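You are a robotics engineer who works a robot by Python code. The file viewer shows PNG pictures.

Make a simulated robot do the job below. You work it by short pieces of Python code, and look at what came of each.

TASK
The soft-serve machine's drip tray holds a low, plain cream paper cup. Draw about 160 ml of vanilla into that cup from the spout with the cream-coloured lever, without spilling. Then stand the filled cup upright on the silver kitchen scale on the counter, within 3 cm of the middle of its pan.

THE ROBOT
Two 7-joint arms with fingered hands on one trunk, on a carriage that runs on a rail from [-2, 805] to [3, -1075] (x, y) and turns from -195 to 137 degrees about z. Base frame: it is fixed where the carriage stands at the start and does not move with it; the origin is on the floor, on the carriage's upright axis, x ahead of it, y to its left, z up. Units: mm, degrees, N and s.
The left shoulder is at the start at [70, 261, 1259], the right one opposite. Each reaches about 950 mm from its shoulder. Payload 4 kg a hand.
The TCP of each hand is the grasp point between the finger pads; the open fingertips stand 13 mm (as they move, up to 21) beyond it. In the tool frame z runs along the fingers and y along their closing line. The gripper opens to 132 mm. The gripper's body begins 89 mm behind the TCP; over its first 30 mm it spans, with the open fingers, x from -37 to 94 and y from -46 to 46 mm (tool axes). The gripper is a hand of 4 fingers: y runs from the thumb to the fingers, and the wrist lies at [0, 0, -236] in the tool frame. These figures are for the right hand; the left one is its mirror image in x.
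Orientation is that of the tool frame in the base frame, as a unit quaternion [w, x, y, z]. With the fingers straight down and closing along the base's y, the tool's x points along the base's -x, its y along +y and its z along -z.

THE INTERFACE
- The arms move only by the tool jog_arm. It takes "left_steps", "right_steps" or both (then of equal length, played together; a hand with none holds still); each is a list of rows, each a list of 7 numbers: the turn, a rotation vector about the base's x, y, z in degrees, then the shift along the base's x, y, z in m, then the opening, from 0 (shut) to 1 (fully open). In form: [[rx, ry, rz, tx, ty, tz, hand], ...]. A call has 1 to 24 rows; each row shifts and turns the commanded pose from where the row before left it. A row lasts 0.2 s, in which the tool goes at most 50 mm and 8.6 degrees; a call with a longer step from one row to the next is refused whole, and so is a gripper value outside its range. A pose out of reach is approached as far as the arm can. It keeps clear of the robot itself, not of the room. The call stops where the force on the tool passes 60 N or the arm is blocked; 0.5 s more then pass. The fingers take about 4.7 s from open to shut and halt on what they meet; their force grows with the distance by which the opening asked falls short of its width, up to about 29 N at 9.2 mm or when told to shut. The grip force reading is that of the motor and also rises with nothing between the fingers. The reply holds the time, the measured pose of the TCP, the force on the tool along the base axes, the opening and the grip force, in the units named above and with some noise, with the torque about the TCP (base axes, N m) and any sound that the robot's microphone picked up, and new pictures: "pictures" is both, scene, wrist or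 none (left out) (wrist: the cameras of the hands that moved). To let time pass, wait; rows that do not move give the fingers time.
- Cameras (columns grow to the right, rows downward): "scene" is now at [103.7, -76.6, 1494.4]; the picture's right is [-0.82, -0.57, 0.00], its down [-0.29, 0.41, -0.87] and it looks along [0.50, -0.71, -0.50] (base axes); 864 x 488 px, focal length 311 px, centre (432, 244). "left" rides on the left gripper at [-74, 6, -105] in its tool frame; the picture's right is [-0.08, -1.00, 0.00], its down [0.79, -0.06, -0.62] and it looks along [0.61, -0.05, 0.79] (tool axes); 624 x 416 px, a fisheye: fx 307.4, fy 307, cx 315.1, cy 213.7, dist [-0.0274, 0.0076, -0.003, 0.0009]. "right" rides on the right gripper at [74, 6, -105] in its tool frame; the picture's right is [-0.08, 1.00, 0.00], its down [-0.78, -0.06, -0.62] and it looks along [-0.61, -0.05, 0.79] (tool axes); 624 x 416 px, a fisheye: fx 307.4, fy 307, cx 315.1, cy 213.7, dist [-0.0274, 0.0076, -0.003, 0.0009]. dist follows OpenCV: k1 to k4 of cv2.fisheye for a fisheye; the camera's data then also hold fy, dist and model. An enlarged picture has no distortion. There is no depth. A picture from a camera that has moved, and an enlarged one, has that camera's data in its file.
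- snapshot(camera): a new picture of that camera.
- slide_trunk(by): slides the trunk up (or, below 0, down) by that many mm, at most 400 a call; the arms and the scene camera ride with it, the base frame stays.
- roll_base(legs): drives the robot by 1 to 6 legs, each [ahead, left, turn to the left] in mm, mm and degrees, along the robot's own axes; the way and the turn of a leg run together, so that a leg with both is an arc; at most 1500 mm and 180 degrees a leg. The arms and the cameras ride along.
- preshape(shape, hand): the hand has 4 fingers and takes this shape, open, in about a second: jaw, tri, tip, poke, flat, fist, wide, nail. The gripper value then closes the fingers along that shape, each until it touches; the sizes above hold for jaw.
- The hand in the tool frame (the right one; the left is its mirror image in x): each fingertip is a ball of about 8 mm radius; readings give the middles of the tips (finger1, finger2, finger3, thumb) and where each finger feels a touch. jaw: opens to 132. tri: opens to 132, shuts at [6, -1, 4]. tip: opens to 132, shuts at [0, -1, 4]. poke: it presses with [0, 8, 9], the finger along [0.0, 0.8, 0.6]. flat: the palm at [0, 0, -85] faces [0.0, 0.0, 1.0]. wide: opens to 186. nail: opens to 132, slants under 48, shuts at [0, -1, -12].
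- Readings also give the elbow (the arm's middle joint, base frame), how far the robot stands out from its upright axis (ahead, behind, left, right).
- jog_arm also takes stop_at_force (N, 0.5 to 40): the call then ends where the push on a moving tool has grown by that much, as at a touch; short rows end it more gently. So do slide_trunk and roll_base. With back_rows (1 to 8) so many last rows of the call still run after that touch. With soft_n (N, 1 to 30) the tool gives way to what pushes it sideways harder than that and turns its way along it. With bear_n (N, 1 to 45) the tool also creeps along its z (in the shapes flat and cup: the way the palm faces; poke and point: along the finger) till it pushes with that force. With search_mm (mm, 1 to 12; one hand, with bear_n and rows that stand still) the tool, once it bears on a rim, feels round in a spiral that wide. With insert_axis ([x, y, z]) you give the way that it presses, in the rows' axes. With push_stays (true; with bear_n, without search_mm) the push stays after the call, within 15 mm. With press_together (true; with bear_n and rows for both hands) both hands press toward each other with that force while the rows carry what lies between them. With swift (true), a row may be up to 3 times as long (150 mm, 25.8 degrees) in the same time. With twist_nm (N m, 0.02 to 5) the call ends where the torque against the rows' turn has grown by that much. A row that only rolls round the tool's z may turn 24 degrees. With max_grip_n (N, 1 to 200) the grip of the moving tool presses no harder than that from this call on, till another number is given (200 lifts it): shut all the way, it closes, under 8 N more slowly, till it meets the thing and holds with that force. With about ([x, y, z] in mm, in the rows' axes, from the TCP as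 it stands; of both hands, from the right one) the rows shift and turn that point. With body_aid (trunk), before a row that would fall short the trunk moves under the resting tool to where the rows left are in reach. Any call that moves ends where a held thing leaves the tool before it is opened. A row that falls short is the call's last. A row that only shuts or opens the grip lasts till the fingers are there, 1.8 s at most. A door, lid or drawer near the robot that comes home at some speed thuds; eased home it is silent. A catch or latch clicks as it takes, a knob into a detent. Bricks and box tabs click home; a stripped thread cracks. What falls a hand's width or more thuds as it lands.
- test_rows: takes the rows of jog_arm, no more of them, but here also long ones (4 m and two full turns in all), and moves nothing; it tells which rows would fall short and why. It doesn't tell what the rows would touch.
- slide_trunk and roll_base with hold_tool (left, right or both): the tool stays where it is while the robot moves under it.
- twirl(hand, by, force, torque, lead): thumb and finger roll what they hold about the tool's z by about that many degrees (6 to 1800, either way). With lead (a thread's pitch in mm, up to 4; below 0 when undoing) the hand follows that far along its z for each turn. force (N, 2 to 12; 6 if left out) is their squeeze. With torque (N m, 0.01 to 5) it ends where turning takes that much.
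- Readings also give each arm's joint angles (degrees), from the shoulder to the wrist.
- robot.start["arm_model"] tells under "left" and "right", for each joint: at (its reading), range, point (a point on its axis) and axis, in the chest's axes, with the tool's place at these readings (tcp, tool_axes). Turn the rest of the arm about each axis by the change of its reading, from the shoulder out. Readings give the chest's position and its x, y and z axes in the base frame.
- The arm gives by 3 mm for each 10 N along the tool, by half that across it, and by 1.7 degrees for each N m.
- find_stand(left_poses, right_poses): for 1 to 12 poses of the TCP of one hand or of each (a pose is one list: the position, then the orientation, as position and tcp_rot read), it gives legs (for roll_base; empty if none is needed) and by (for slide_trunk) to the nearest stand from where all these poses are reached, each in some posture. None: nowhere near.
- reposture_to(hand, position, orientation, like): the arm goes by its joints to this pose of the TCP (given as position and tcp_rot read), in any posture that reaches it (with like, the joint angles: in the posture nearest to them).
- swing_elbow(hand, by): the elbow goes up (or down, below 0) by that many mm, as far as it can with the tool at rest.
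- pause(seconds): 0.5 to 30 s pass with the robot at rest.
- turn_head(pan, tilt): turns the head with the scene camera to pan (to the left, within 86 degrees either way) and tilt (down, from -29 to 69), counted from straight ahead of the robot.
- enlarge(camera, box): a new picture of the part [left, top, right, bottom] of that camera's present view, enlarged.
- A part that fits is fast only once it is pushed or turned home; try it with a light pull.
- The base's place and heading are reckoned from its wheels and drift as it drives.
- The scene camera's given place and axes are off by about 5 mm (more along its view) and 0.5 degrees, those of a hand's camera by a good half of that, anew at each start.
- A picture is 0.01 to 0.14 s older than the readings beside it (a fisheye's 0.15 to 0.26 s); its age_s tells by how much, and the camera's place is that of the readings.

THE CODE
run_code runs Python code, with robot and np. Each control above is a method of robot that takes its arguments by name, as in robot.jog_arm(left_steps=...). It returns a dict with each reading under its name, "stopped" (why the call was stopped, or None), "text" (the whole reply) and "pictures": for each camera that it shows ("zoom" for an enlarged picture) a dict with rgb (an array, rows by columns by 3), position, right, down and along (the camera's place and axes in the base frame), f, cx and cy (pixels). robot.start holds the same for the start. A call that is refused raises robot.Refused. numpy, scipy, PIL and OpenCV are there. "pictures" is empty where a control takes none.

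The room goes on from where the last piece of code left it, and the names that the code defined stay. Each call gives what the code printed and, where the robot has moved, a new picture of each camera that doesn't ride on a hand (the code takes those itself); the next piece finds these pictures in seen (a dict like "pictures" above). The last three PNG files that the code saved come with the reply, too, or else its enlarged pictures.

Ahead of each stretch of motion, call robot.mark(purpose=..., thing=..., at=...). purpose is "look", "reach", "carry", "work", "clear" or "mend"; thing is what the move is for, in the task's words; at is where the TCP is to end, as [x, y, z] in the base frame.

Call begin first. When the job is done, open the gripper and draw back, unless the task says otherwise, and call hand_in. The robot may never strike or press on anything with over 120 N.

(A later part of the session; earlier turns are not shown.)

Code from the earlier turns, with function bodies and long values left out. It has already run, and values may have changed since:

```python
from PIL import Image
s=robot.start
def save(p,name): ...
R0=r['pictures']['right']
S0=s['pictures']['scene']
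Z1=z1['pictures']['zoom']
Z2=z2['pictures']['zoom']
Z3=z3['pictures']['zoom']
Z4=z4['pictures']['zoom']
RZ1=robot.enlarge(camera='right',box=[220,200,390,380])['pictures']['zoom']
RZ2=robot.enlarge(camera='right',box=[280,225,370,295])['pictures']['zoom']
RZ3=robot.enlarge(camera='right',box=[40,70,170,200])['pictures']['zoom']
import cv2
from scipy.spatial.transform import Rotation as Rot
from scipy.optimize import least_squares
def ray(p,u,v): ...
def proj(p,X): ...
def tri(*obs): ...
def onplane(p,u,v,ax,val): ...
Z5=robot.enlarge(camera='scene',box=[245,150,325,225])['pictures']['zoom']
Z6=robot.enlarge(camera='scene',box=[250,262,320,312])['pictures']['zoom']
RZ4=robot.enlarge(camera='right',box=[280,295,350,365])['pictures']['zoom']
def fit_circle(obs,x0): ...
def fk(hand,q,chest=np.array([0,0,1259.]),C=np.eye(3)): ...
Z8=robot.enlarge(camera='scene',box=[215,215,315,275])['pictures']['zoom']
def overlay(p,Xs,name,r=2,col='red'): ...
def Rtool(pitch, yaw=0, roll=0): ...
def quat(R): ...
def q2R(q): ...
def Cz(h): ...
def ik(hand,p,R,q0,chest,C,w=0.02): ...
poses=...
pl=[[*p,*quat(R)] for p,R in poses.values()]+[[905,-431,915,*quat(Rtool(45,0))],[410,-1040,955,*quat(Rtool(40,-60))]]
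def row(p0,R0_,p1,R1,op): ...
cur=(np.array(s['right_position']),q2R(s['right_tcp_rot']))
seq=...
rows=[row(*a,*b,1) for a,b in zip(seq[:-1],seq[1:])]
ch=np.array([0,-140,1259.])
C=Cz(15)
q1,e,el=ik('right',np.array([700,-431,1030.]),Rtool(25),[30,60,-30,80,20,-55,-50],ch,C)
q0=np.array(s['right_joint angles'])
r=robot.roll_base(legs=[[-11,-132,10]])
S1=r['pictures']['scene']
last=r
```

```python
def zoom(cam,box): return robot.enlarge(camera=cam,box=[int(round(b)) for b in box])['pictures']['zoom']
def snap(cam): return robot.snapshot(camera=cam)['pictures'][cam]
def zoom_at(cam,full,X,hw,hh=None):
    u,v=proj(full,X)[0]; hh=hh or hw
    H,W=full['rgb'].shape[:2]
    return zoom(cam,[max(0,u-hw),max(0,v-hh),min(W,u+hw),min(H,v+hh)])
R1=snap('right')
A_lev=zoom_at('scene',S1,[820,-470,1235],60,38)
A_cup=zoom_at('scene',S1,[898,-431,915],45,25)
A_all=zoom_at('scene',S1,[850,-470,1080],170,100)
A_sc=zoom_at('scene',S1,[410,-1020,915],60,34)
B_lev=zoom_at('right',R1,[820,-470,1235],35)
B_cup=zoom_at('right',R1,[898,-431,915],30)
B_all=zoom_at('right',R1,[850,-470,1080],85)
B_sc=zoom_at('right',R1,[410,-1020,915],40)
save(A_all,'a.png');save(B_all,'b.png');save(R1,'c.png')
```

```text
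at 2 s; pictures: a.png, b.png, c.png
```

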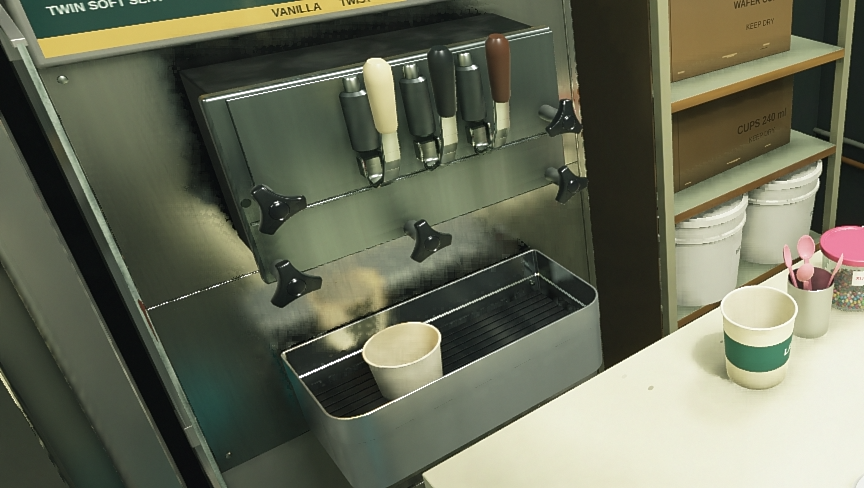

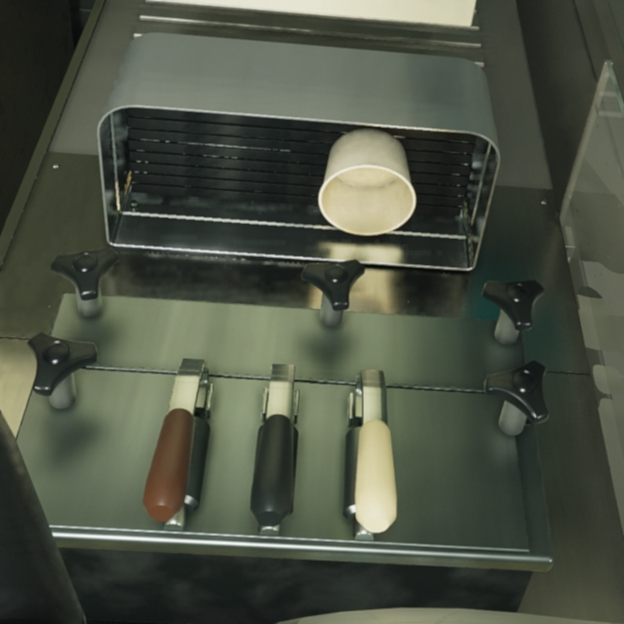

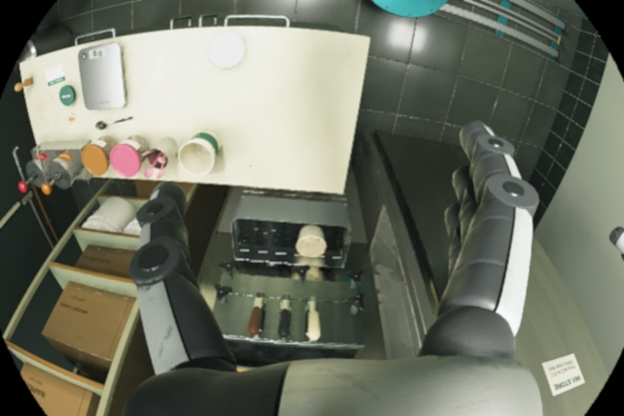

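```python
save(A_sc,'a2.png');save(B_sc,'b2.png');save(B_cup,'c2.png')
```

```text
at 2 s; pictures: a2.png, b2.png, c2.png
```

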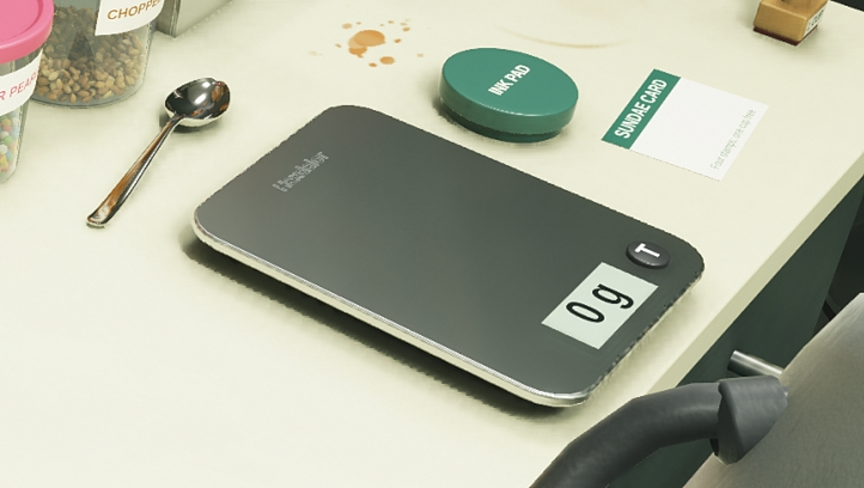

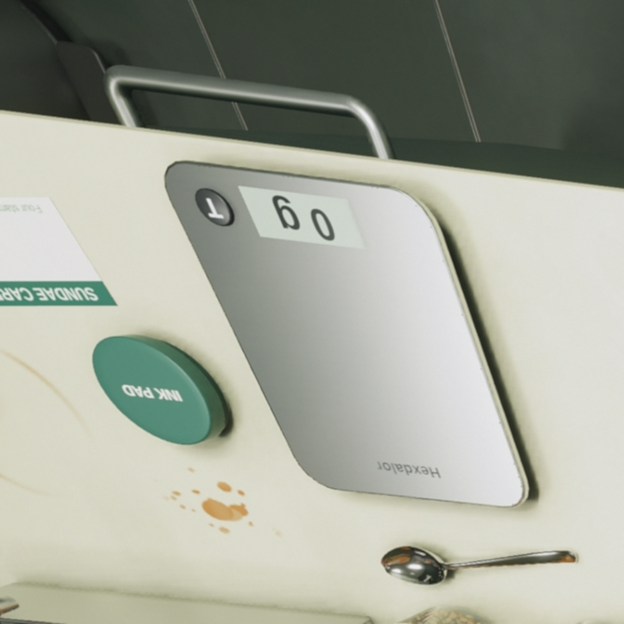

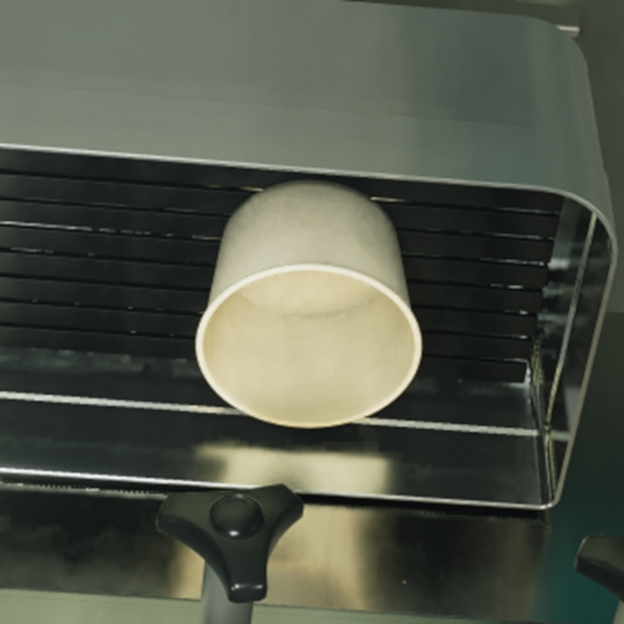

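```python
def chestof(r): return np.array(r['chest position']),np.array(r['chest axes']).T
ch,C=chestof(last)
q0=np.array(last['right_joint angles'])
print(fk('right',q0,ch,C)[0],last['right_position'])
pl=np.array([705,-425,1010.]);Rl=Rtool(25)
q1,e,el=ik('right',pl,Rl,[25,70,-50,110,5,-60,-10],ch,C); print(q1,e,el)
for t in np.linspace(0,1,11):
    p,T,P=fk('right',q0+(q1-q0)*t,ch,C)
    cs=np.array([p+T@np.array(c) for c in [(x,y,z) for x in(-40,40) for y in (-85,85) for z in (13,-138)]+[(94,y,z) for y in(-30,30) for z in(-89,-119)]])
    print(round(t,1),p,cs.min(0),cs.max(0),P[3])
```

```text
[ 333.5 -481.  1484.8] [334.2, -480.8, 1484.3]
[ 25.3  64.8 -49.9 120.1  -5.3 -58.5  -8.2] 0.0017352454780771372 [ 268.4 -678.8 1104.1]
0.0 [ 333.5 -481.  1484.8] [ 235.8 -571.9 1471.7] [ 388.3 -390.2 1622.8] [  64.6 -593.9 1556.8]
0.1 [ 407.1 -481.1 1445.6] [ 290.9 -604.9 1409.5] [ 477.1 -387.2 1601.3] [  84.2 -634.9 1524.8]
0.2 [ 476.3 -474.4 1414.6] [ 349.  -620.5 1362.8] [ 556.1 -384.7 1570.9] [ 105.1 -670.  1487.2]
0.3 [ 540.4 -467.5 1388.9] [ 400.8 -625.5 1329.5] [ 624.3 -385.  1531. ] [ 127.1 -698.4 1444.8]
0.4 [ 598.9 -464.8 1363.3] [ 444.6 -625.3 1302.2] [ 681.3 -388.3 1482.6] [ 149.6 -719.4 1398.6]
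0.5 [ 650.4 -466.8 1331.4] [ 487.2 -622.4 1263. ] [ 726.5 -393.2 1427.6] [ 172.2 -732.6 1349.8]
0.6 [ 692.8 -471.2 1287.9] [ 526.  -622.2 1206.2] [ 758.8 -390.9 1367.7] [ 194.3 -737.7 1299.3]
0.7 [ 722.7 -473.3 1230.5] [ 557.3 -613.6 1144.6] [ 776.3 -386.5 1304.3] [ 215.4 -734.7 1248.4]
0.8 [ 736.6 -468.  1161. ] [ 576.8 -592.  1079.4] [ 777.9 -378.3 1238.2] [ 235.1 -723.6 1198.2]
0.9 [ 731.2 -452.1 1084.8] [ 579.9 -556.8 1016.1] [ 763.3 -363.  1170.8] [ 252.9 -704.8 1149.7]
1.0 [ 705. -425. 1010.] [ 557.4 -510.   962.4] [ 733.7 -340.  1104.6] [ 268.4 -678.8 1104.1]
at 2 s; pictures: none, as the robot has not moved
```

```python
pl=np.array([665,-425,1005.]);Rl=Rtool(25)
q1,e,el=ik('right',pl,Rl,[25,70,-50,110,5,-60,-10],ch,C); print(q1,e,el)
robot.mark(purpose='look',thing='spout with the cream-coloured lever',at=list(pl))
r=robot.reposture_to(hand='right',position=list(map(float,pl)),orientation=quat(Rl),like=list(map(float,q1)))
last=r
def show(r):
    print('t',r['time'],'stop',r['stopped'])
    for k in ('position','tcp_rot','wrist_force','wrist_torque','opening','finger_force','joint angles','elbow'):
        print(' ',k,r.get('right_'+k))
    print('  chest',r['chest position'])
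show(r)
R2=snap('right'); save(R2,'r2.png')
C_all=zoom_at('right',R2,[890,-450,1030],110); save(C_all,'c_all.png')
```

```text
[ 19.8  68.6 -49.8 126.   -9.8 -60.7  -3.3] 0.003282423498414589 [ 248.1 -694.1 1116.7]
t 5.7 stop None
  position [664.7, -425.6, 1005.1]
  tcp_rot [0.537, -0.001, 0.843, -0.001]
  wrist_force [0.9, 0.5, 0.4]
  wrist_torque [0.0, 0.01, 0.01]
  opening 132.3
  finger_force 0.2
  joint angles [20.2, 68.7, -50.3, 126.1, -9.8, -60.9, -3.1]
  elbow [246.9, -695.1, 1115.5]
  chest [0.1, -130.0, 1258.6]
at 6 s; pictures: scene, r2.png, c_all.png
```

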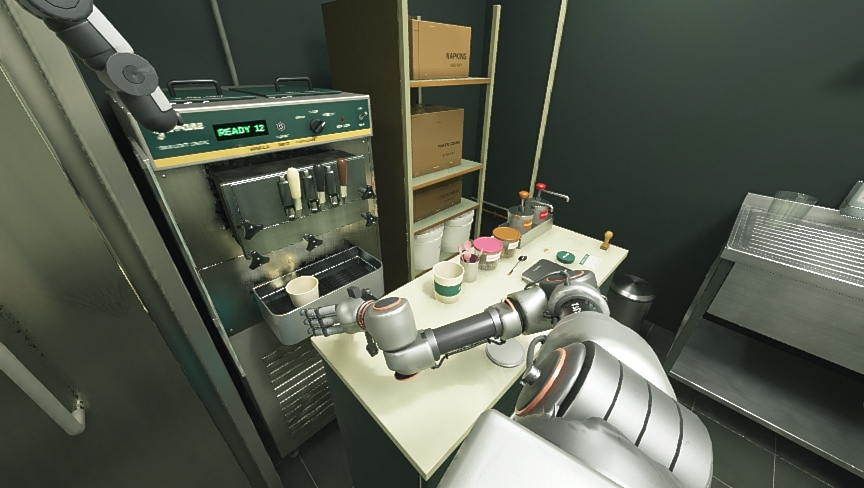

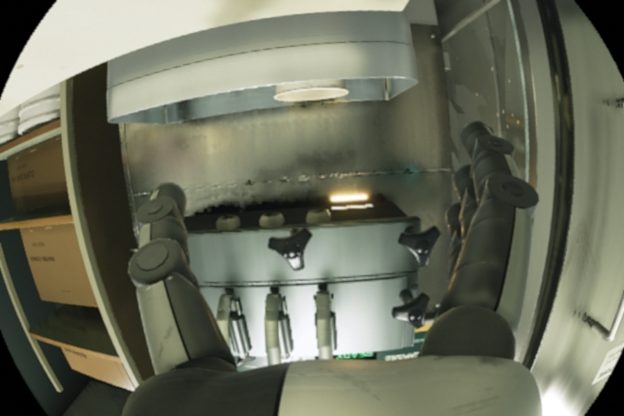

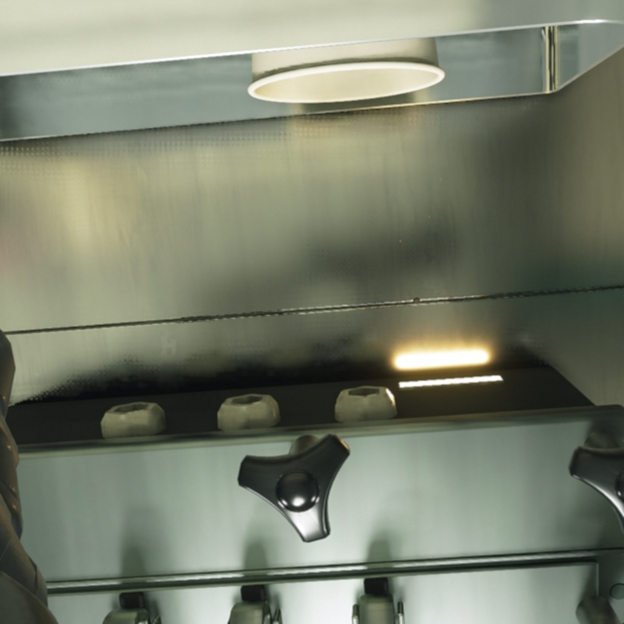

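```python
C_sp=zoom('right',[205,190,345,275]); save(C_sp,'c_sp.png')
C_cup=zoom('right',[265,60,360,125]); save(C_cup,'c_cup.png')
C_lev=zoom('right',[210,270,350,370]); save(C_lev,'c_lev.png')
for p in (C_sp,C_cup,C_lev):
    print({k:(v if k!='rgb' else v.shape) for k,v in p.items() if k in('f','cx','cy','rgb','position')})
```

```text
{'position': array([ 538.2, -418.7,  982.7]), 'f': 1298.0, 'cx': 495.1, 'cy': 226.5, 'rgb': (624, 624, 3)}
{'position': array([ 538.2, -418.7,  982.7]), 'f': 1816.2, 'cx': 329.2, 'cy': 1088.8, 'rgb': (624, 624, 3)}
{'position': array([ 538.2, -418.7,  982.7]), 'f': 1192.8, 'cx': 473.5, 'cy': -152.0, 'rgb': (624, 624, 3)}
at 6 s; pictures: c_sp.png, c_cup.png, c_lev.png
```

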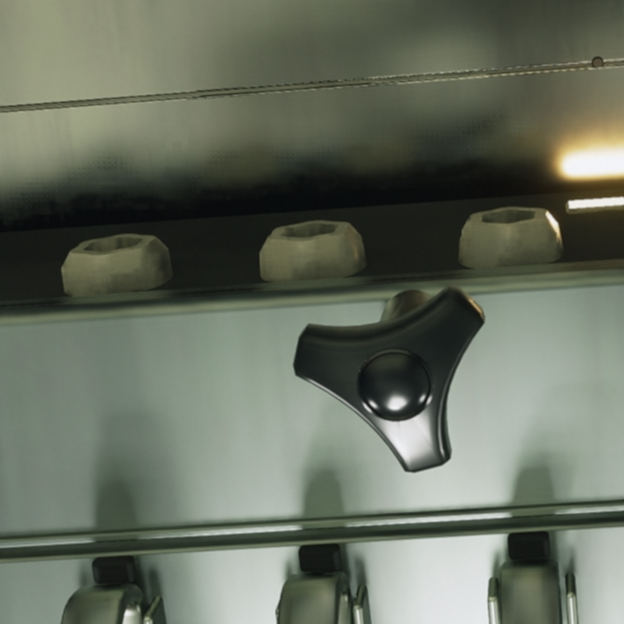

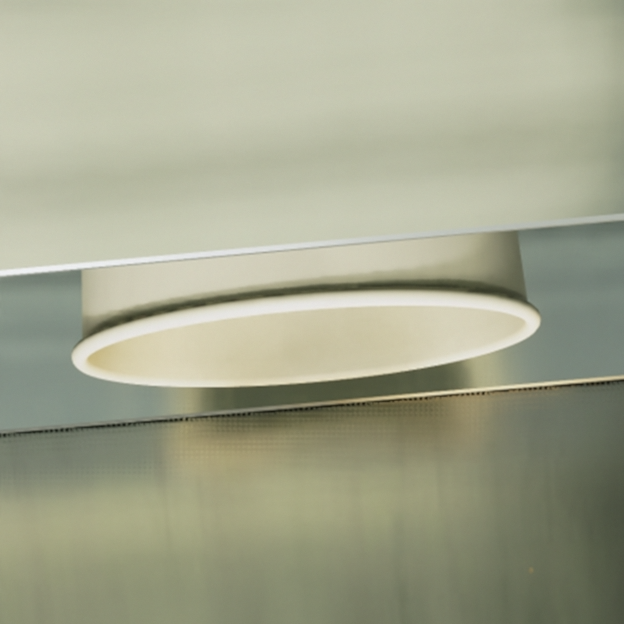

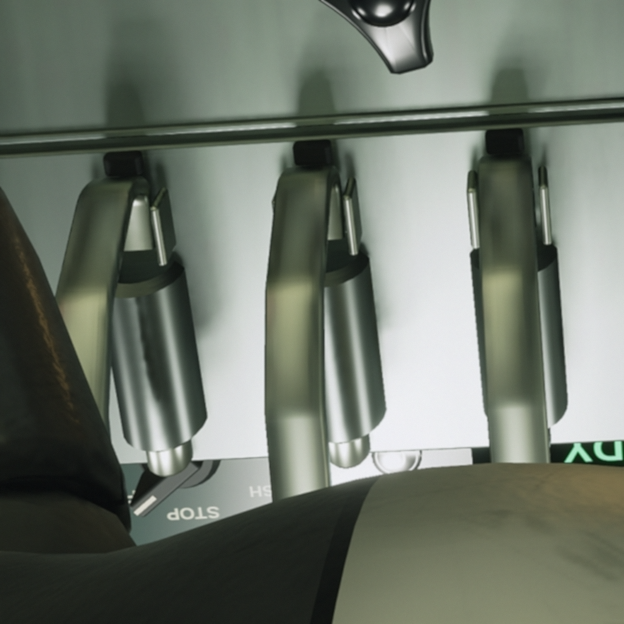

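```python
save(B_lev,'b_lev.png'); save(A_lev,'a_lev.png')
S2=seen['scene']
H_a=zoom('scene',[290,270,440,390]); save(H_a,'h_a.png')
print('knob',tri((C_sp,394,386),(B_cup,236,517)),tri((C_sp,394,386),(A_all,433,240)))
print('cup',tri((C_cup,306,338),(B_cup,309,346)))
for x in (890,900,910,920,930):
    P=[onplane(C_sp,u,v,0,x) for u,v in [(508,216),(310,230),(113,243)]]
    print(x,P,P[0][1]-P[2][1])
for x in (860,865,870):
    P=[onplane(C_sp,u,v,0,x) for u,v in [(529,548),(320,559),(112,571)]]
    print('stops',x,P,P[0][1]-P[2][1])
print('lobes',[onplane(C_sp,u,v,0,822) for u,v in [(468,303),(299,350),(428,468)]])
print('skirt',onplane(C_sp,520,272,0,876),onplane(C_sp,520,284,0,870))
```

```text
knob (array([ 829. , -460.8, 1086.7]), [0.9, 0.9]) (array([ 837.2, -463.3, 1090.5]), [2.3, 2.3])
cup (array([ 912.9, -431.4,  919.7]), [0.2, 0.2])
890 [array([ 890. , -432.4, 1060.7]), array([ 890. , -488.1, 1061.3]), array([ 890. , -544.2, 1061.7])] 111.78827223319439
900 [array([ 900. , -432.8, 1062.9]), array([ 900. , -490. , 1063.5]), array([ 900. , -547.8, 1063.9])] 114.96588088109644
910 [array([ 910. , -433.2, 1065.1]), array([ 910. , -492. , 1065.8]), array([ 910. , -551.4, 1066.2])] 118.14348952899854
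920 [array([ 920. , -433.6, 1067.3]), array([ 920., -494., 1068.]), array([ 920. , -554.9, 1068.4])] 121.32109817690053
930 [array([ 930. , -434. , 1069.5]), array([ 930. , -495.9, 1070.2]), array([ 930. , -558.5, 1070.6])] 124.49870682480264
stops 860 [array([ 860. , -431.7, 1146. ]), array([ 860. , -488.7, 1146.3]), array([ 860. , -546.4, 1147. ])] 114.68189262129266
stops 865 [array([ 865. , -431.9, 1148.5]), array([ 865. , -489.8, 1148.9]), array([ 865. , -548.4, 1149.5])] 116.46377411012566
stops 870 [array([ 870. , -432.1, 1151.1]), array([ 870. , -490.9, 1151.4]), array([ 870. , -550.3, 1152.1])] 118.24565559895859
lobes [array([ 822. , -440.2, 1065.3]), array([ 822. , -480.1, 1074.3]), array([ 822. , -452.6, 1105. ])]
skirt [ 876.  -429.7 1073.2] [ 870.  -429.7 1074.9]
at 6 s; pictures: b_lev.png, a_lev.png, h_a.png
```

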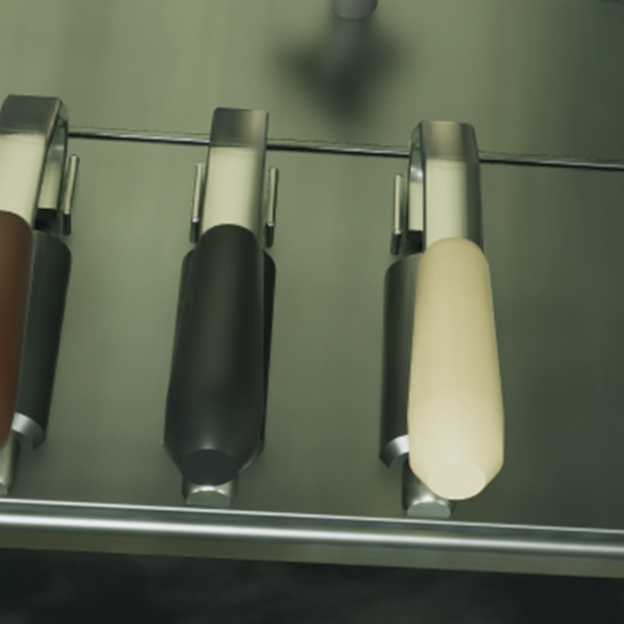

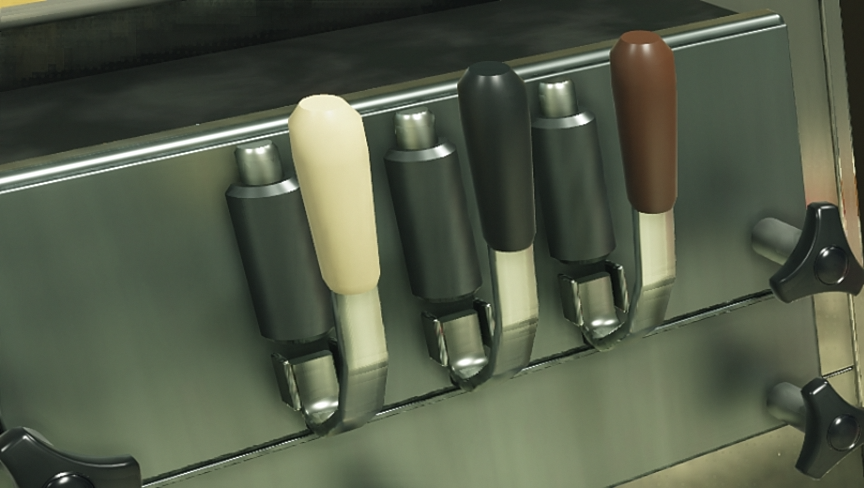

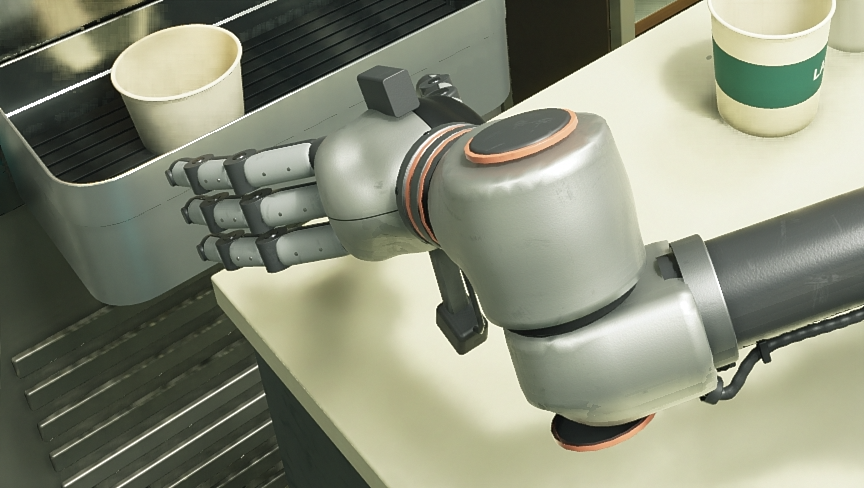

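```python
def tag(cam,stand,*ps):
    for p in ps: p['cam']=cam; p['stand']=stand
tag('s',0,S0,Z1,Z2,Z3,Z4,Z5,Z6,Z8); tag('r',0,R0,RZ1,RZ2,RZ3,RZ4)
tag('s',1,S1,S2,A_lev,A_cup,A_all,A_sc,H_a); tag('r',1,R1,B_lev,B_cup,B_all,B_sc,R2,C_all,C_sp,C_cup,C_lev)
OBS={
'knob mid':[(Z8,667,186),(A_all,433,240),(RZ2,204,491),(B_cup,236,517),(C_sp,394,386)],
'knob LL':[(Z8,248,348),(RZ2,562,488),(B_all,517,293)],
'cream top':[(Z5,338,96),(RZ4,352,499),(A_lev,319,103),(B_lev,460,481)],
'black top':[(Z5,494,59),(RZ4,124,506),(A_lev,489,68),(B_lev,210,467)],
'cream botfront':[(Z5,379,283),(RZ4,351,264),(A_lev,359,293),(B_lev,454,238)],
'forkL top':[(Z5,291,360),(RZ4,396,258),(A_lev,288,362),(C_lev,547,244)],
'forkL bot':[(Z5,304,409),(RZ4,393,191),(A_lev,297,409),(C_lev,543,182)],
'forkR top':[(B_lev,395,249),(C_lev,473,248)],
'fork2L top':[(Z5,433,313),(RZ4,208,268),(A_lev,437,319),(B_lev,270,241),(C_lev,353,254)],
'T':[(Z3,600,316),(RZ3,296,318),(A_sc,648,250),(B_sc,213,208)],
'd1':[(A_sc,602,263),(B_sc,260,236)],'d2':[(A_sc,659,284),(B_sc,238,186)],'d3':[(A_sc,600,350),(B_sc,347,199)],'d4':[(A_sc,541,323),(B_sc,365,249)],
'stain':[(A_sc,368,39),(B_sc,226,511),(Z3,476,244),(RZ3,333,477)],
'card':[(A_sc,601,141),(B_sc,117,305),(Z3,576,275),(RZ3,259,377)],
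'counter':[(Z2,472,398),(RZ1,429,29),(A_all,424,474),(B_all,473,25),(H_a,212,274)],
'trayBR':[(Z2,582,47),(RZ1,161,250),(A_all,533,249),(B_all,110,245)],
'trayBL':[(Z2,185,243),(RZ1,476,235),(A_all,281,353),(B_all,473,270),(C_all,551,92)],
}
def corr(p,x):
    o=0 if p['cam']=='s' else 6
    M=np.stack([p['right'],p['down'],p['along']],1)
    pos=np.array(p['position'])+M@x[o+3:o+6]
    M=M@Rot.from_rotvec(np.radians(x[o:o+3])).as_matrix()
    if p['stand']==0:
        Rz=Cz(x[14]); pos=Rz@pos+np.array([x[12],x[13],0]); M=Rz@M
    q=dict(p); q['position']=pos; q['right'],q['down'],q['along']=M.T
    return q
SIG=np.array([.4,.4,.4,3,3,5,.25,.25,.25,2,2,3,1.5,2,.15])
def BA():
    keys=list(OBS); X0=np.concatenate([tri(*OBS[k])[0] for k in keys])
    def res(x):
        out=list(x[:15]/SIG); cache={}
        for i,k in enumerate(keys):
            X=x[15+3*i:18+3*i]
            for p,u,v in OBS[k]:
                if id(p) not in cache: cache[id(p)]=corr(p,x)
                out+=list((proj(cache[id(p)],X)[0]-[u,v])/(1.2+p['f']/2000))
        return np.array(out)
    r=least_squares(res,np.r_[np.zeros(15),X0],loss='soft_l1',f_scale=2)
    cov=np.linalg.inv(r.jac.T@r.jac); sd=np.sqrt(np.diag(cov))
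    print('cal',np.round(r.x[:15],2).tolist(),'rms',np.sqrt(np.mean(r.fun[15:]**2)))
    P={k:r.x[15+3*i:18+3*i] for i,k in enumerate(keys)}
    for i,k in enumerate(keys): print(k,P[k],sd[15+3*i:18+3*i],[round(float(np.linalg.norm(proj(corr(p,r.x),P[k])[0]-[u,v])),1) for p,u,v in OBS[k]])
    return r.x[:15],P
CAL,PT=BA()
save(A_cup,'a_cup.png')
```

```text
cal [-0.05, -0.15, -0.05, -0.07, 1.37, -1.62, -0.3, 0.15, 0.03, -0.23, 0.69, 1.19, 0.52, 1.67, 0.03] rms 0.7384454336549338
knob mid [ 831.3 -459.4 1089.8] [1.5 1.9 1.9] [4.1, 2.6, 2.1, 1.1, 1.2]
knob LL [ 832.9 -323.2 1095.2] [2.4 2.1 2.3] [0.8, 1.5, 0.7]
cream top [ 802.4 -432.2 1298.1] [1.8 2.  2. ] [0.8, 2.6, 1.1, 0.8]
black top [ 801.9 -492.9 1298. ] [1.9 2.  2. ] [0.9, 2.9, 1.2, 0.8]
cream botfront [ 807.7 -432.4 1227.9] [2.  2.  2.1] [2.6, 2.8, 1.5, 2.3]
forkL top [ 868.7 -421.1 1187.5] [1.2 1.9 2. ] [0.9, 6.2, 4.5, 1.6]
forkL bot [ 868.6 -420.9 1166.4] [1.2 1.9 2. ] [1.1, 1.9, 0.5, 0.7]
forkR top [ 872.1 -443.8 1189.8] [1.2 2.  2.1] [0.4, 0.2]
fork2L top [ 869.9 -481.5 1188.6] [1.2 2.  2.1] [4.8, 2.9, 6.8, 7.0, 1.4]
T [  341.  -1076.1   914.7] [2.6 6.5 6.1] [2.7, 0.3, 0.6, 0.6]
d1 [  352.6 -1059.5   910.5] [2.7 6.4 6.3] [0.5, 0.3]
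d2 [  328.3 -1056.4   914. ] [2.7 6.4 6.2] [0.9, 0.5]
d3 [ 328.3 -999.4  910.6] [2.6 5.7 5.9] [1.2, 0.6]
d4 [  352.9 -1000.8   910. ] [2.6 5.7 5.9] [0.5, 0.3]
stain [  525.3 -1179.9   899. ] [3.5 8.  7. ] [2.3, 0.8, 0.7, 0.2]
card [  402.7 -1184.3   892.4] [2.9 8.1 7.1] [0.9, 0.8, 1.7, 0.1]
counter [ 728.2 -359.5  898.5] [3.1 2.4 3.5] [1.0, 1.1, 1.4, 1.7, 1.7]
trayBR [1002.  -669.1  923.6] [5.4 3.2 4.8] [0.9, 1.7, 0.9, 0.3]
trayBL [1003.3 -318.   922.5] [3.  2.2 2.3] [3.1, 2.0, 1.4, 3.3, 1.4]
at 6 s; pictures: a_cup.png
```

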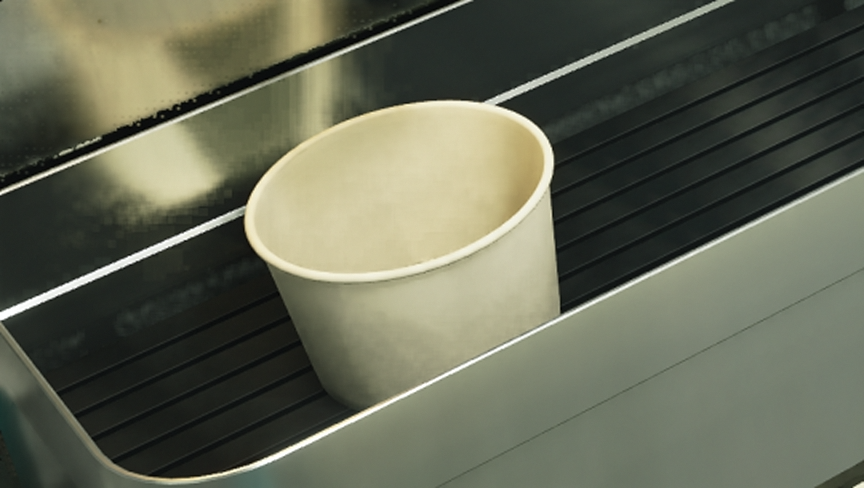

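```python
K=lambda p: corr(p,CAL)
th=np.linspace(0,2*np.pi,721)
def circ(c,z,r): return np.stack([c[0]+r*np.cos(th),c[1]+r*np.sin(th),np.full_like(th,z)],1)
def dcurve(p,Xs,uv):
    q=proj(p,Xs); a=q[:-1]; b=q[1:]; out=[]
    for w in np.array(uv,float):
        t=np.clip(((w-a)*(b-a)).sum(1)/((b-a)**2).sum(1),0,1); d=w-(a+t[:,None]*(b-a)); n=np.linalg.norm(d,axis=1); i=n.argmin()
        e=(b-a)[i]; out.append(n[i]*np.sign(e[0]*d[i][1]-e[1]*d[i][0]))
    return out
def dhull(p,Xs,uv):
    h=cv2.convexHull(proj(p,Xs).astype(np.float32))
    return [cv2.pointPolygonTest(h,(float(u),float(v)),True) for u,v in uv]
def crop(p,box,name,k=3,stretch=None):
    a=p['rgb'][box[1]:box[3],box[0]:box[2]].astype(float)
    if stretch: a=np.clip((a-stretch[0])/(stretch[1]-stretch[0])*255,0,255)
    Image.fromarray(a.astype(np.uint8)).resize(((box[2]-box[0])*k,(box[3]-box[1])*k),Image.BICUBIC).save(name)
crop(B_cup,[170,160,450,440],'k1.png',3)
crop(B_cup,[170,160,450,440],'k2.png',3,(140,230))
crop(A_cup,[230,90,580,420],'k3.png',3)
```

```text
at 6 s; pictures: k1.png, k2.png, k3.png
```

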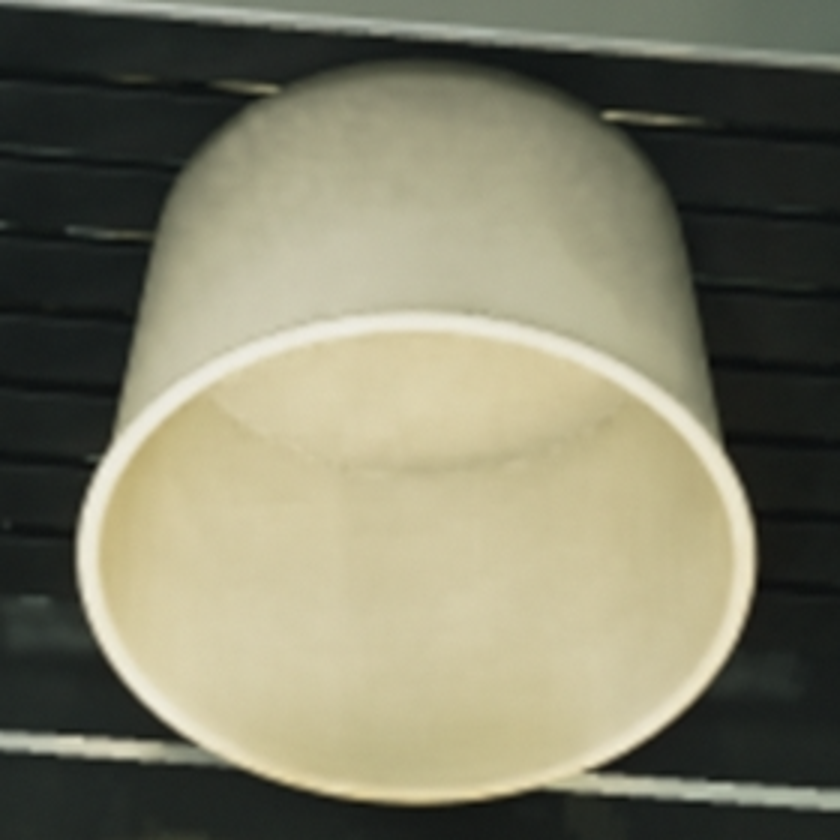

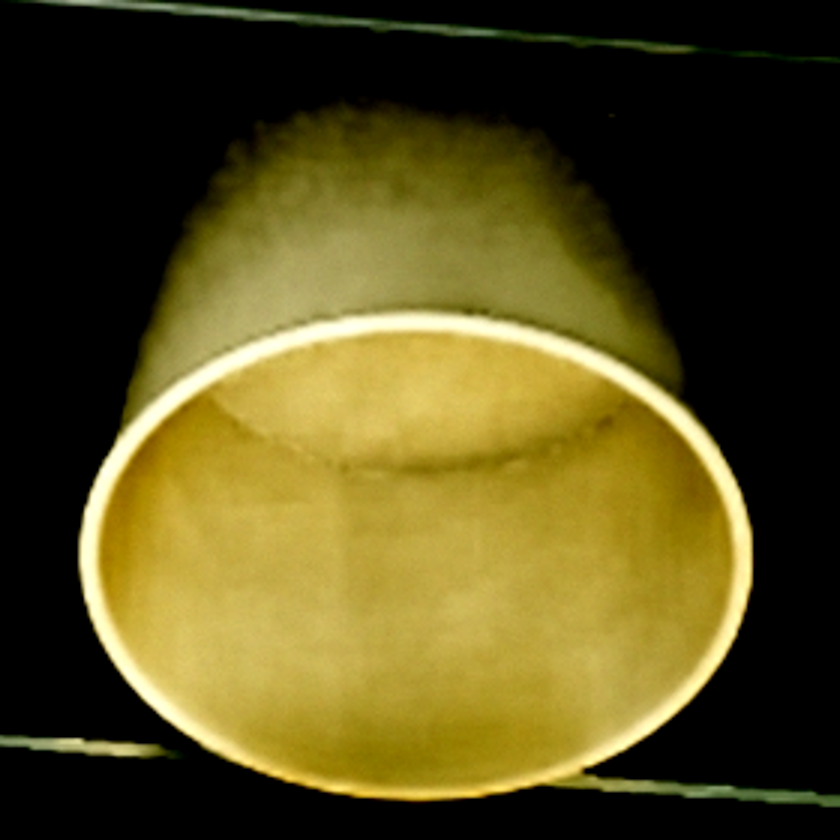

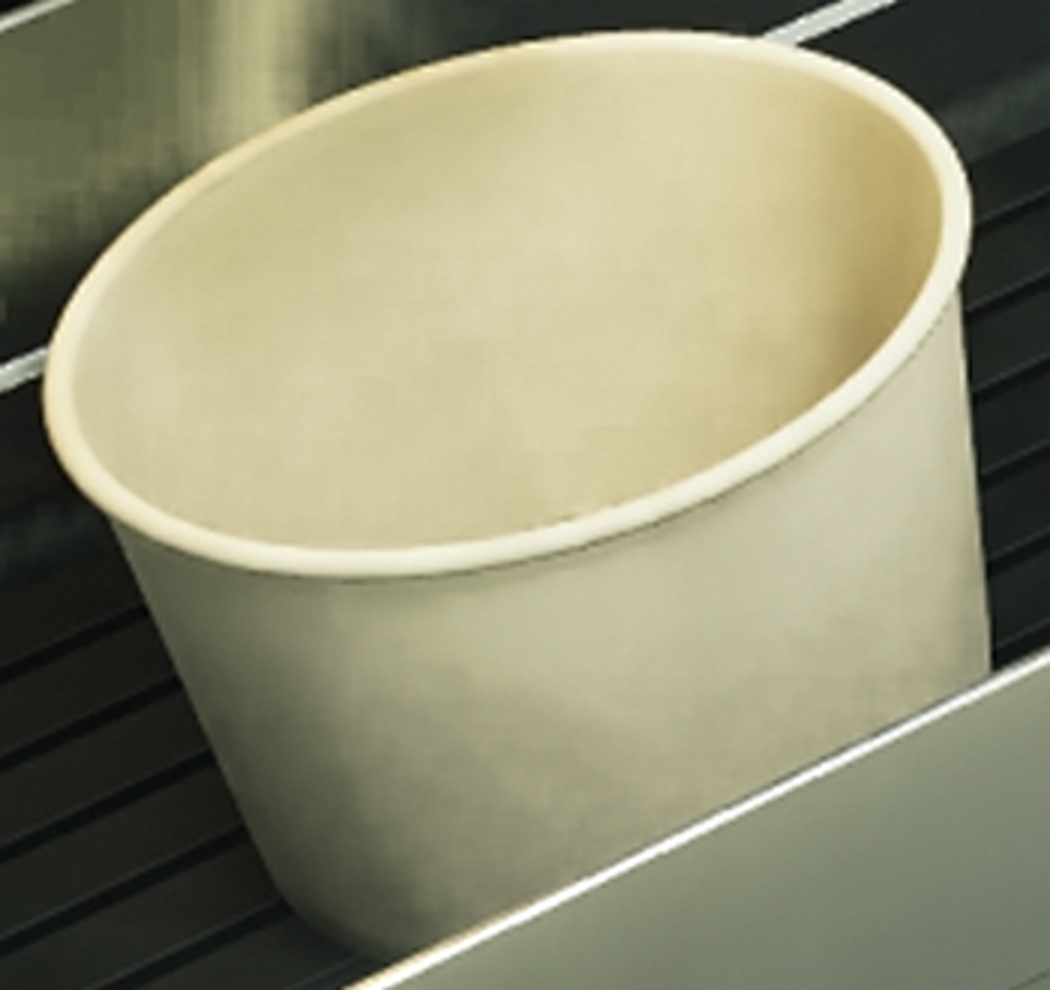

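```python
def un(pts,o,k=3): return [(o[0]+(u+.5)/k-.5,o[1]+(v+.5)/k-.5) for u,v in pts]
oB=(170,160); oA=(230,90)
rimB=un([(88,555),(130,445),(250,357),(420,321),(600,366),(705,450),(745,555),(700,682),(580,765),(420,794),(250,760),(135,672)],oB)
rimA=un([(60,400),(110,272),(300,128),(630,44),(800,63),(925,135),(957,215),(905,340),(700,488),(370,563),(200,545),(95,485)],oA)
rimC=[(80,357),(150,324),(300,301),(450,300),(532,318)]
silB=un([(116,430),(140,310),(165,205),(215,132),(300,82),(425,57),(540,83),(635,145),(682,230),(702,340),(720,430)],oB)
silA=un([(115,530),(190,700),(280,890),(330,938),(962,310),(977,500),(990,660)],oA)
silC=[(83,330),(83,272),(525,292),(517,235)]
floorB=un([(215,400),(270,440),(345,466),(430,471),(530,458),(610,422)],oB)
floorA=un([(575,513)],oA)
pa,pb,pc=K(A_cup),K(B_cup),K(C_cup)
def res(x):
    cx,cy,zr,rr,rt,rb,H,Hf=x[:8]; out=[]
    for p,rim,sil,fl,off in ((pa,rimA,silA,floorA,x[8:10]),(pb,rimB,silB,floorB,x[10:12]),(pc,rimC,silC,[],x[12:14])):
        out+=dcurve(p,circ((cx,cy),zr,rr),np.array(rim)+off)
        out+=dhull(p,np.r_[circ((cx,cy),zr,rt),circ((cx,cy),zr-H,rb)],np.array(sil)+off)
        if fl: out+=dcurve(p,circ((cx,cy),zr-Hf,rt-(rt-rb)*Hf/H-0.6),np.array(fl)+off)
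    return np.r_[out,x[8:]/5]
r_=least_squares(res,[913,-430,922,45,44,37,62,58,0,0,0,0,0,0],diff_step=None,x_scale=1,jac=lambda x: np.stack([(res(x+d*.05)-res(x-d*.05))/.1 for d in np.eye(14)],1))
print(np.round(r_.x,2).tolist(),np.round(r_.fun,1))
CUP=r_.x.copy()
cx,cy,zr,rr,rt,rb,H,Hf=CUP[:8]
def rin(d): return rt-(rt-rb)*d/H-0.7
def vol(d):
    a,b=rin(d),rin(Hf); return np.pi*(Hf-d)/3*(a*a+a*b+b*b)/1000
print([(d,round(vol(d))) for d in range(0,60,5)])
print('tray front',[onplane(pc,u,v,2,922.5) for u,v in[(10,272),(600,218)]],[onplane(pb,u,v,2,922.5) for u,v in[(10,146),(500,185)]],[onplane(pa,u,v,2,922.5) for u,v in[(360,411),(800,199)]])
print('spout',[onplane(K(C_sp),u,v,0,920) for u,v in [(508,216),(310,230),(113,243)]])
print('lobes',[onplane(K(C_sp),u,v,0,838) for u,v in [(450,288),(484,318),(304,325),(294,372),(408,471),(450,462)]])
print('skirt',onplane(K(C_sp),520,272,0,888),onplane(K(C_sp),520,284,0,882))
```

```text
[916.23, -429.99, 923.56, 43.78, 43.28, 36.89, 60.38, 55.52, 6.88, -1.5, -3.05, -2.93, 6.41, -0.11] [-0.5 -0.5  0.4  0.6 -0.3 -0.4  0.3  0.   0.2 -0.4  0.5  0.6  0.2 -0.6 -0.  -0.  -0.6 -0.   0.4  0.6  0.2 -0.4 -0.6  0.6 -0.9 -1.1 -0.5  0.4  0.3
 -0.1 -0.3 -1.4  0.1 -0.5 -0.1 -0.   0.3 -1.   0.4  0.5 -0.1  0.4  0.2 -0.6 -0.1 -0.3 -1.4  0.   1.5  0.3 -1.   0.5 -0.4  1.6 -0.1 -0.5  0.4  0.4
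  1.4 -0.3 -0.6 -0.6  1.3 -0. ]
[(0, 275), (5, 246), (10, 219), (15, 192), (20, 166), (25, 141), (30, 116), (35, 92), (40, 69), (45, 46), (50, 24), (55, 2)]
tray front [array([ 836.6, -473.1,  922.5]), array([ 832.5, -383.7,  922.5])] [array([ 825.4, -549.5,  922.5]), array([ 825.8, -365.1,  922.5])] [array([ 827.5, -375.2,  922.5]), array([ 826.4, -514.4,  922.5])]
spout [array([ 920. , -433. , 1070.2]), array([ 920. , -493.3, 1070.8]), array([ 920. , -554.1, 1071.2])]
lobes [array([ 838. , -445.1, 1068.4]), array([ 838. , -437.4, 1076.3]), array([ 838. , -481.1, 1075.5]), array([ 838. , -484.8, 1087.4]), array([ 838. , -459.1, 1114.9]), array([ 838. , -448.5, 1113. ])]
skirt [ 888.  -429.6 1079.1] [ 882.  -429.6 1080.8]
at 6 s; pictures: none, as the robot has not moved
```

```python
def pose(r): return np.array(r['right_position'],float),q2R(r['right_tcp_rot'])
def ease(t): return t*t*(3-2*t)
def rows_from(ps,Rs,ops):
    return [row(ps[i],Rs[i],ps[i+1],Rs[i+1],ops[i]) for i in range(len(ps)-1)]
def line_rows(p0,Ra,p1,Rb,n,op,via=None):
    ts=ease(np.linspace(0,1,n+1)); rv=Rot.from_matrix(Rb@Ra.T).as_rotvec()
    p0=np.array(p0,float);p1=np.array(p1,float)
    if via is None: ps=[p0+(p1-p0)*t for t in ts]
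    else: ps=[(1-t)**2*p0+2*t*(1-t)*np.array(via,float)+t*t*p1 for t in ts]
    Rs=[Rot.from_rotvec(rv*t).as_matrix()@Ra for t in ts]
    return rows_from(ps,Rs,[op]*n)
Rlev=Rtool(10,-20)
G=np.array([806.5,-432.2,1278.])
pre=G-Rlev[:,2]*55
rows=line_rows(*pose(last),pre,Rlev,14,50/132)
extra=[row(pre,Rlev,G,Rlev,.38),row(G,Rlev,G+[-45,0,-75],Rlev,.38)]
print(robot.test_rows(right_steps=rows+extra)['text'])
```

```text
every row is in reach
right fingertips at the last pose, as now bent (base frame): [[788.0, -362.0, 1179.0], [792.0, -364.0, 1202.0], [796.0, -365.0, 1225.0], [740.0, -503.0, 1202.0]]
at 6 s; pictures: scene
```

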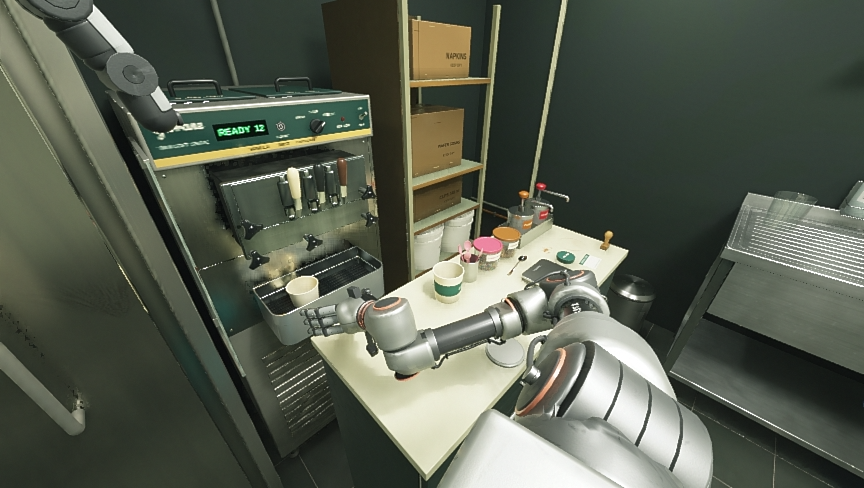

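```python
poseH_a=pose(last)
Rlev=Rtool(20,-5)
pre=G-Rlev[:,2]*50
robot.mark(purpose='reach',thing='cream-coloured lever',at=list(map(float,G)))
r=robot.preshape(shape='tip',hand='right'); print(r['right_fingertips'])
rows=line_rows(*pose(r),pre,Rlev,15,46/132)
print(robot.test_rows(right_steps=rows)['text'])
r=robot.jog_arm(right_steps=rows); last=r; show(r); print(r['right_fingertips'])
R3=snap('right'); save(R3,'r3.png')
S3=snap('scene')
H_b=zoom_at('scene',S3,[740,-432,1290],75,50); save(H_b,'h_b.png'); poseH_b=pose(last)
D_lev=zoom_at('right',R3,[806,-445,1270],90); save(D_lev,'d_lev.png')
tag('s',1,S3,H_b); tag('r',1,R3,D_lev)
```

```text
[[23.3, 99.6, -9.6], [0.0, 73.8, 4.1], [-22.8, 100.2, -10.0], [-0.6, -76.3, 3.8]]
every row is in reach
right fingertips at the last pose, as now bent (base frame): [[751.0, -326.0, 1277.0], [771.0, -354.0, 1293.0], [767.0, -328.0, 1320.0], [757.0, -504.0, 1293.0]]
t 10.1 stop None
  position [759.8, -427.0, 1294.2]
  tcp_rot [0.572, 0.033, 0.819, -0.024]
  wrist_force [0.2, 0.5, 0.2]
  wrist_torque [0.0, 0.0, 0.02]
  opening 46.8
  finger_force 0.0
  joint angles [62.5, 56.4, -43.6, 119.1, 24.2, -83.4, -32.1]
  elbow [374.8, -631.9, 1175.7]
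  chest [0.1, -130.0, 1258.5]
[[23.3, 101.0, -11.4], [0.3, 30.1, 4.9], [-23.0, 100.9, -11.6], [-0.1, -32.5, 3.0]]
at 10 s; pictures: scene, r3.png, h_b.png, d_lev.png
```

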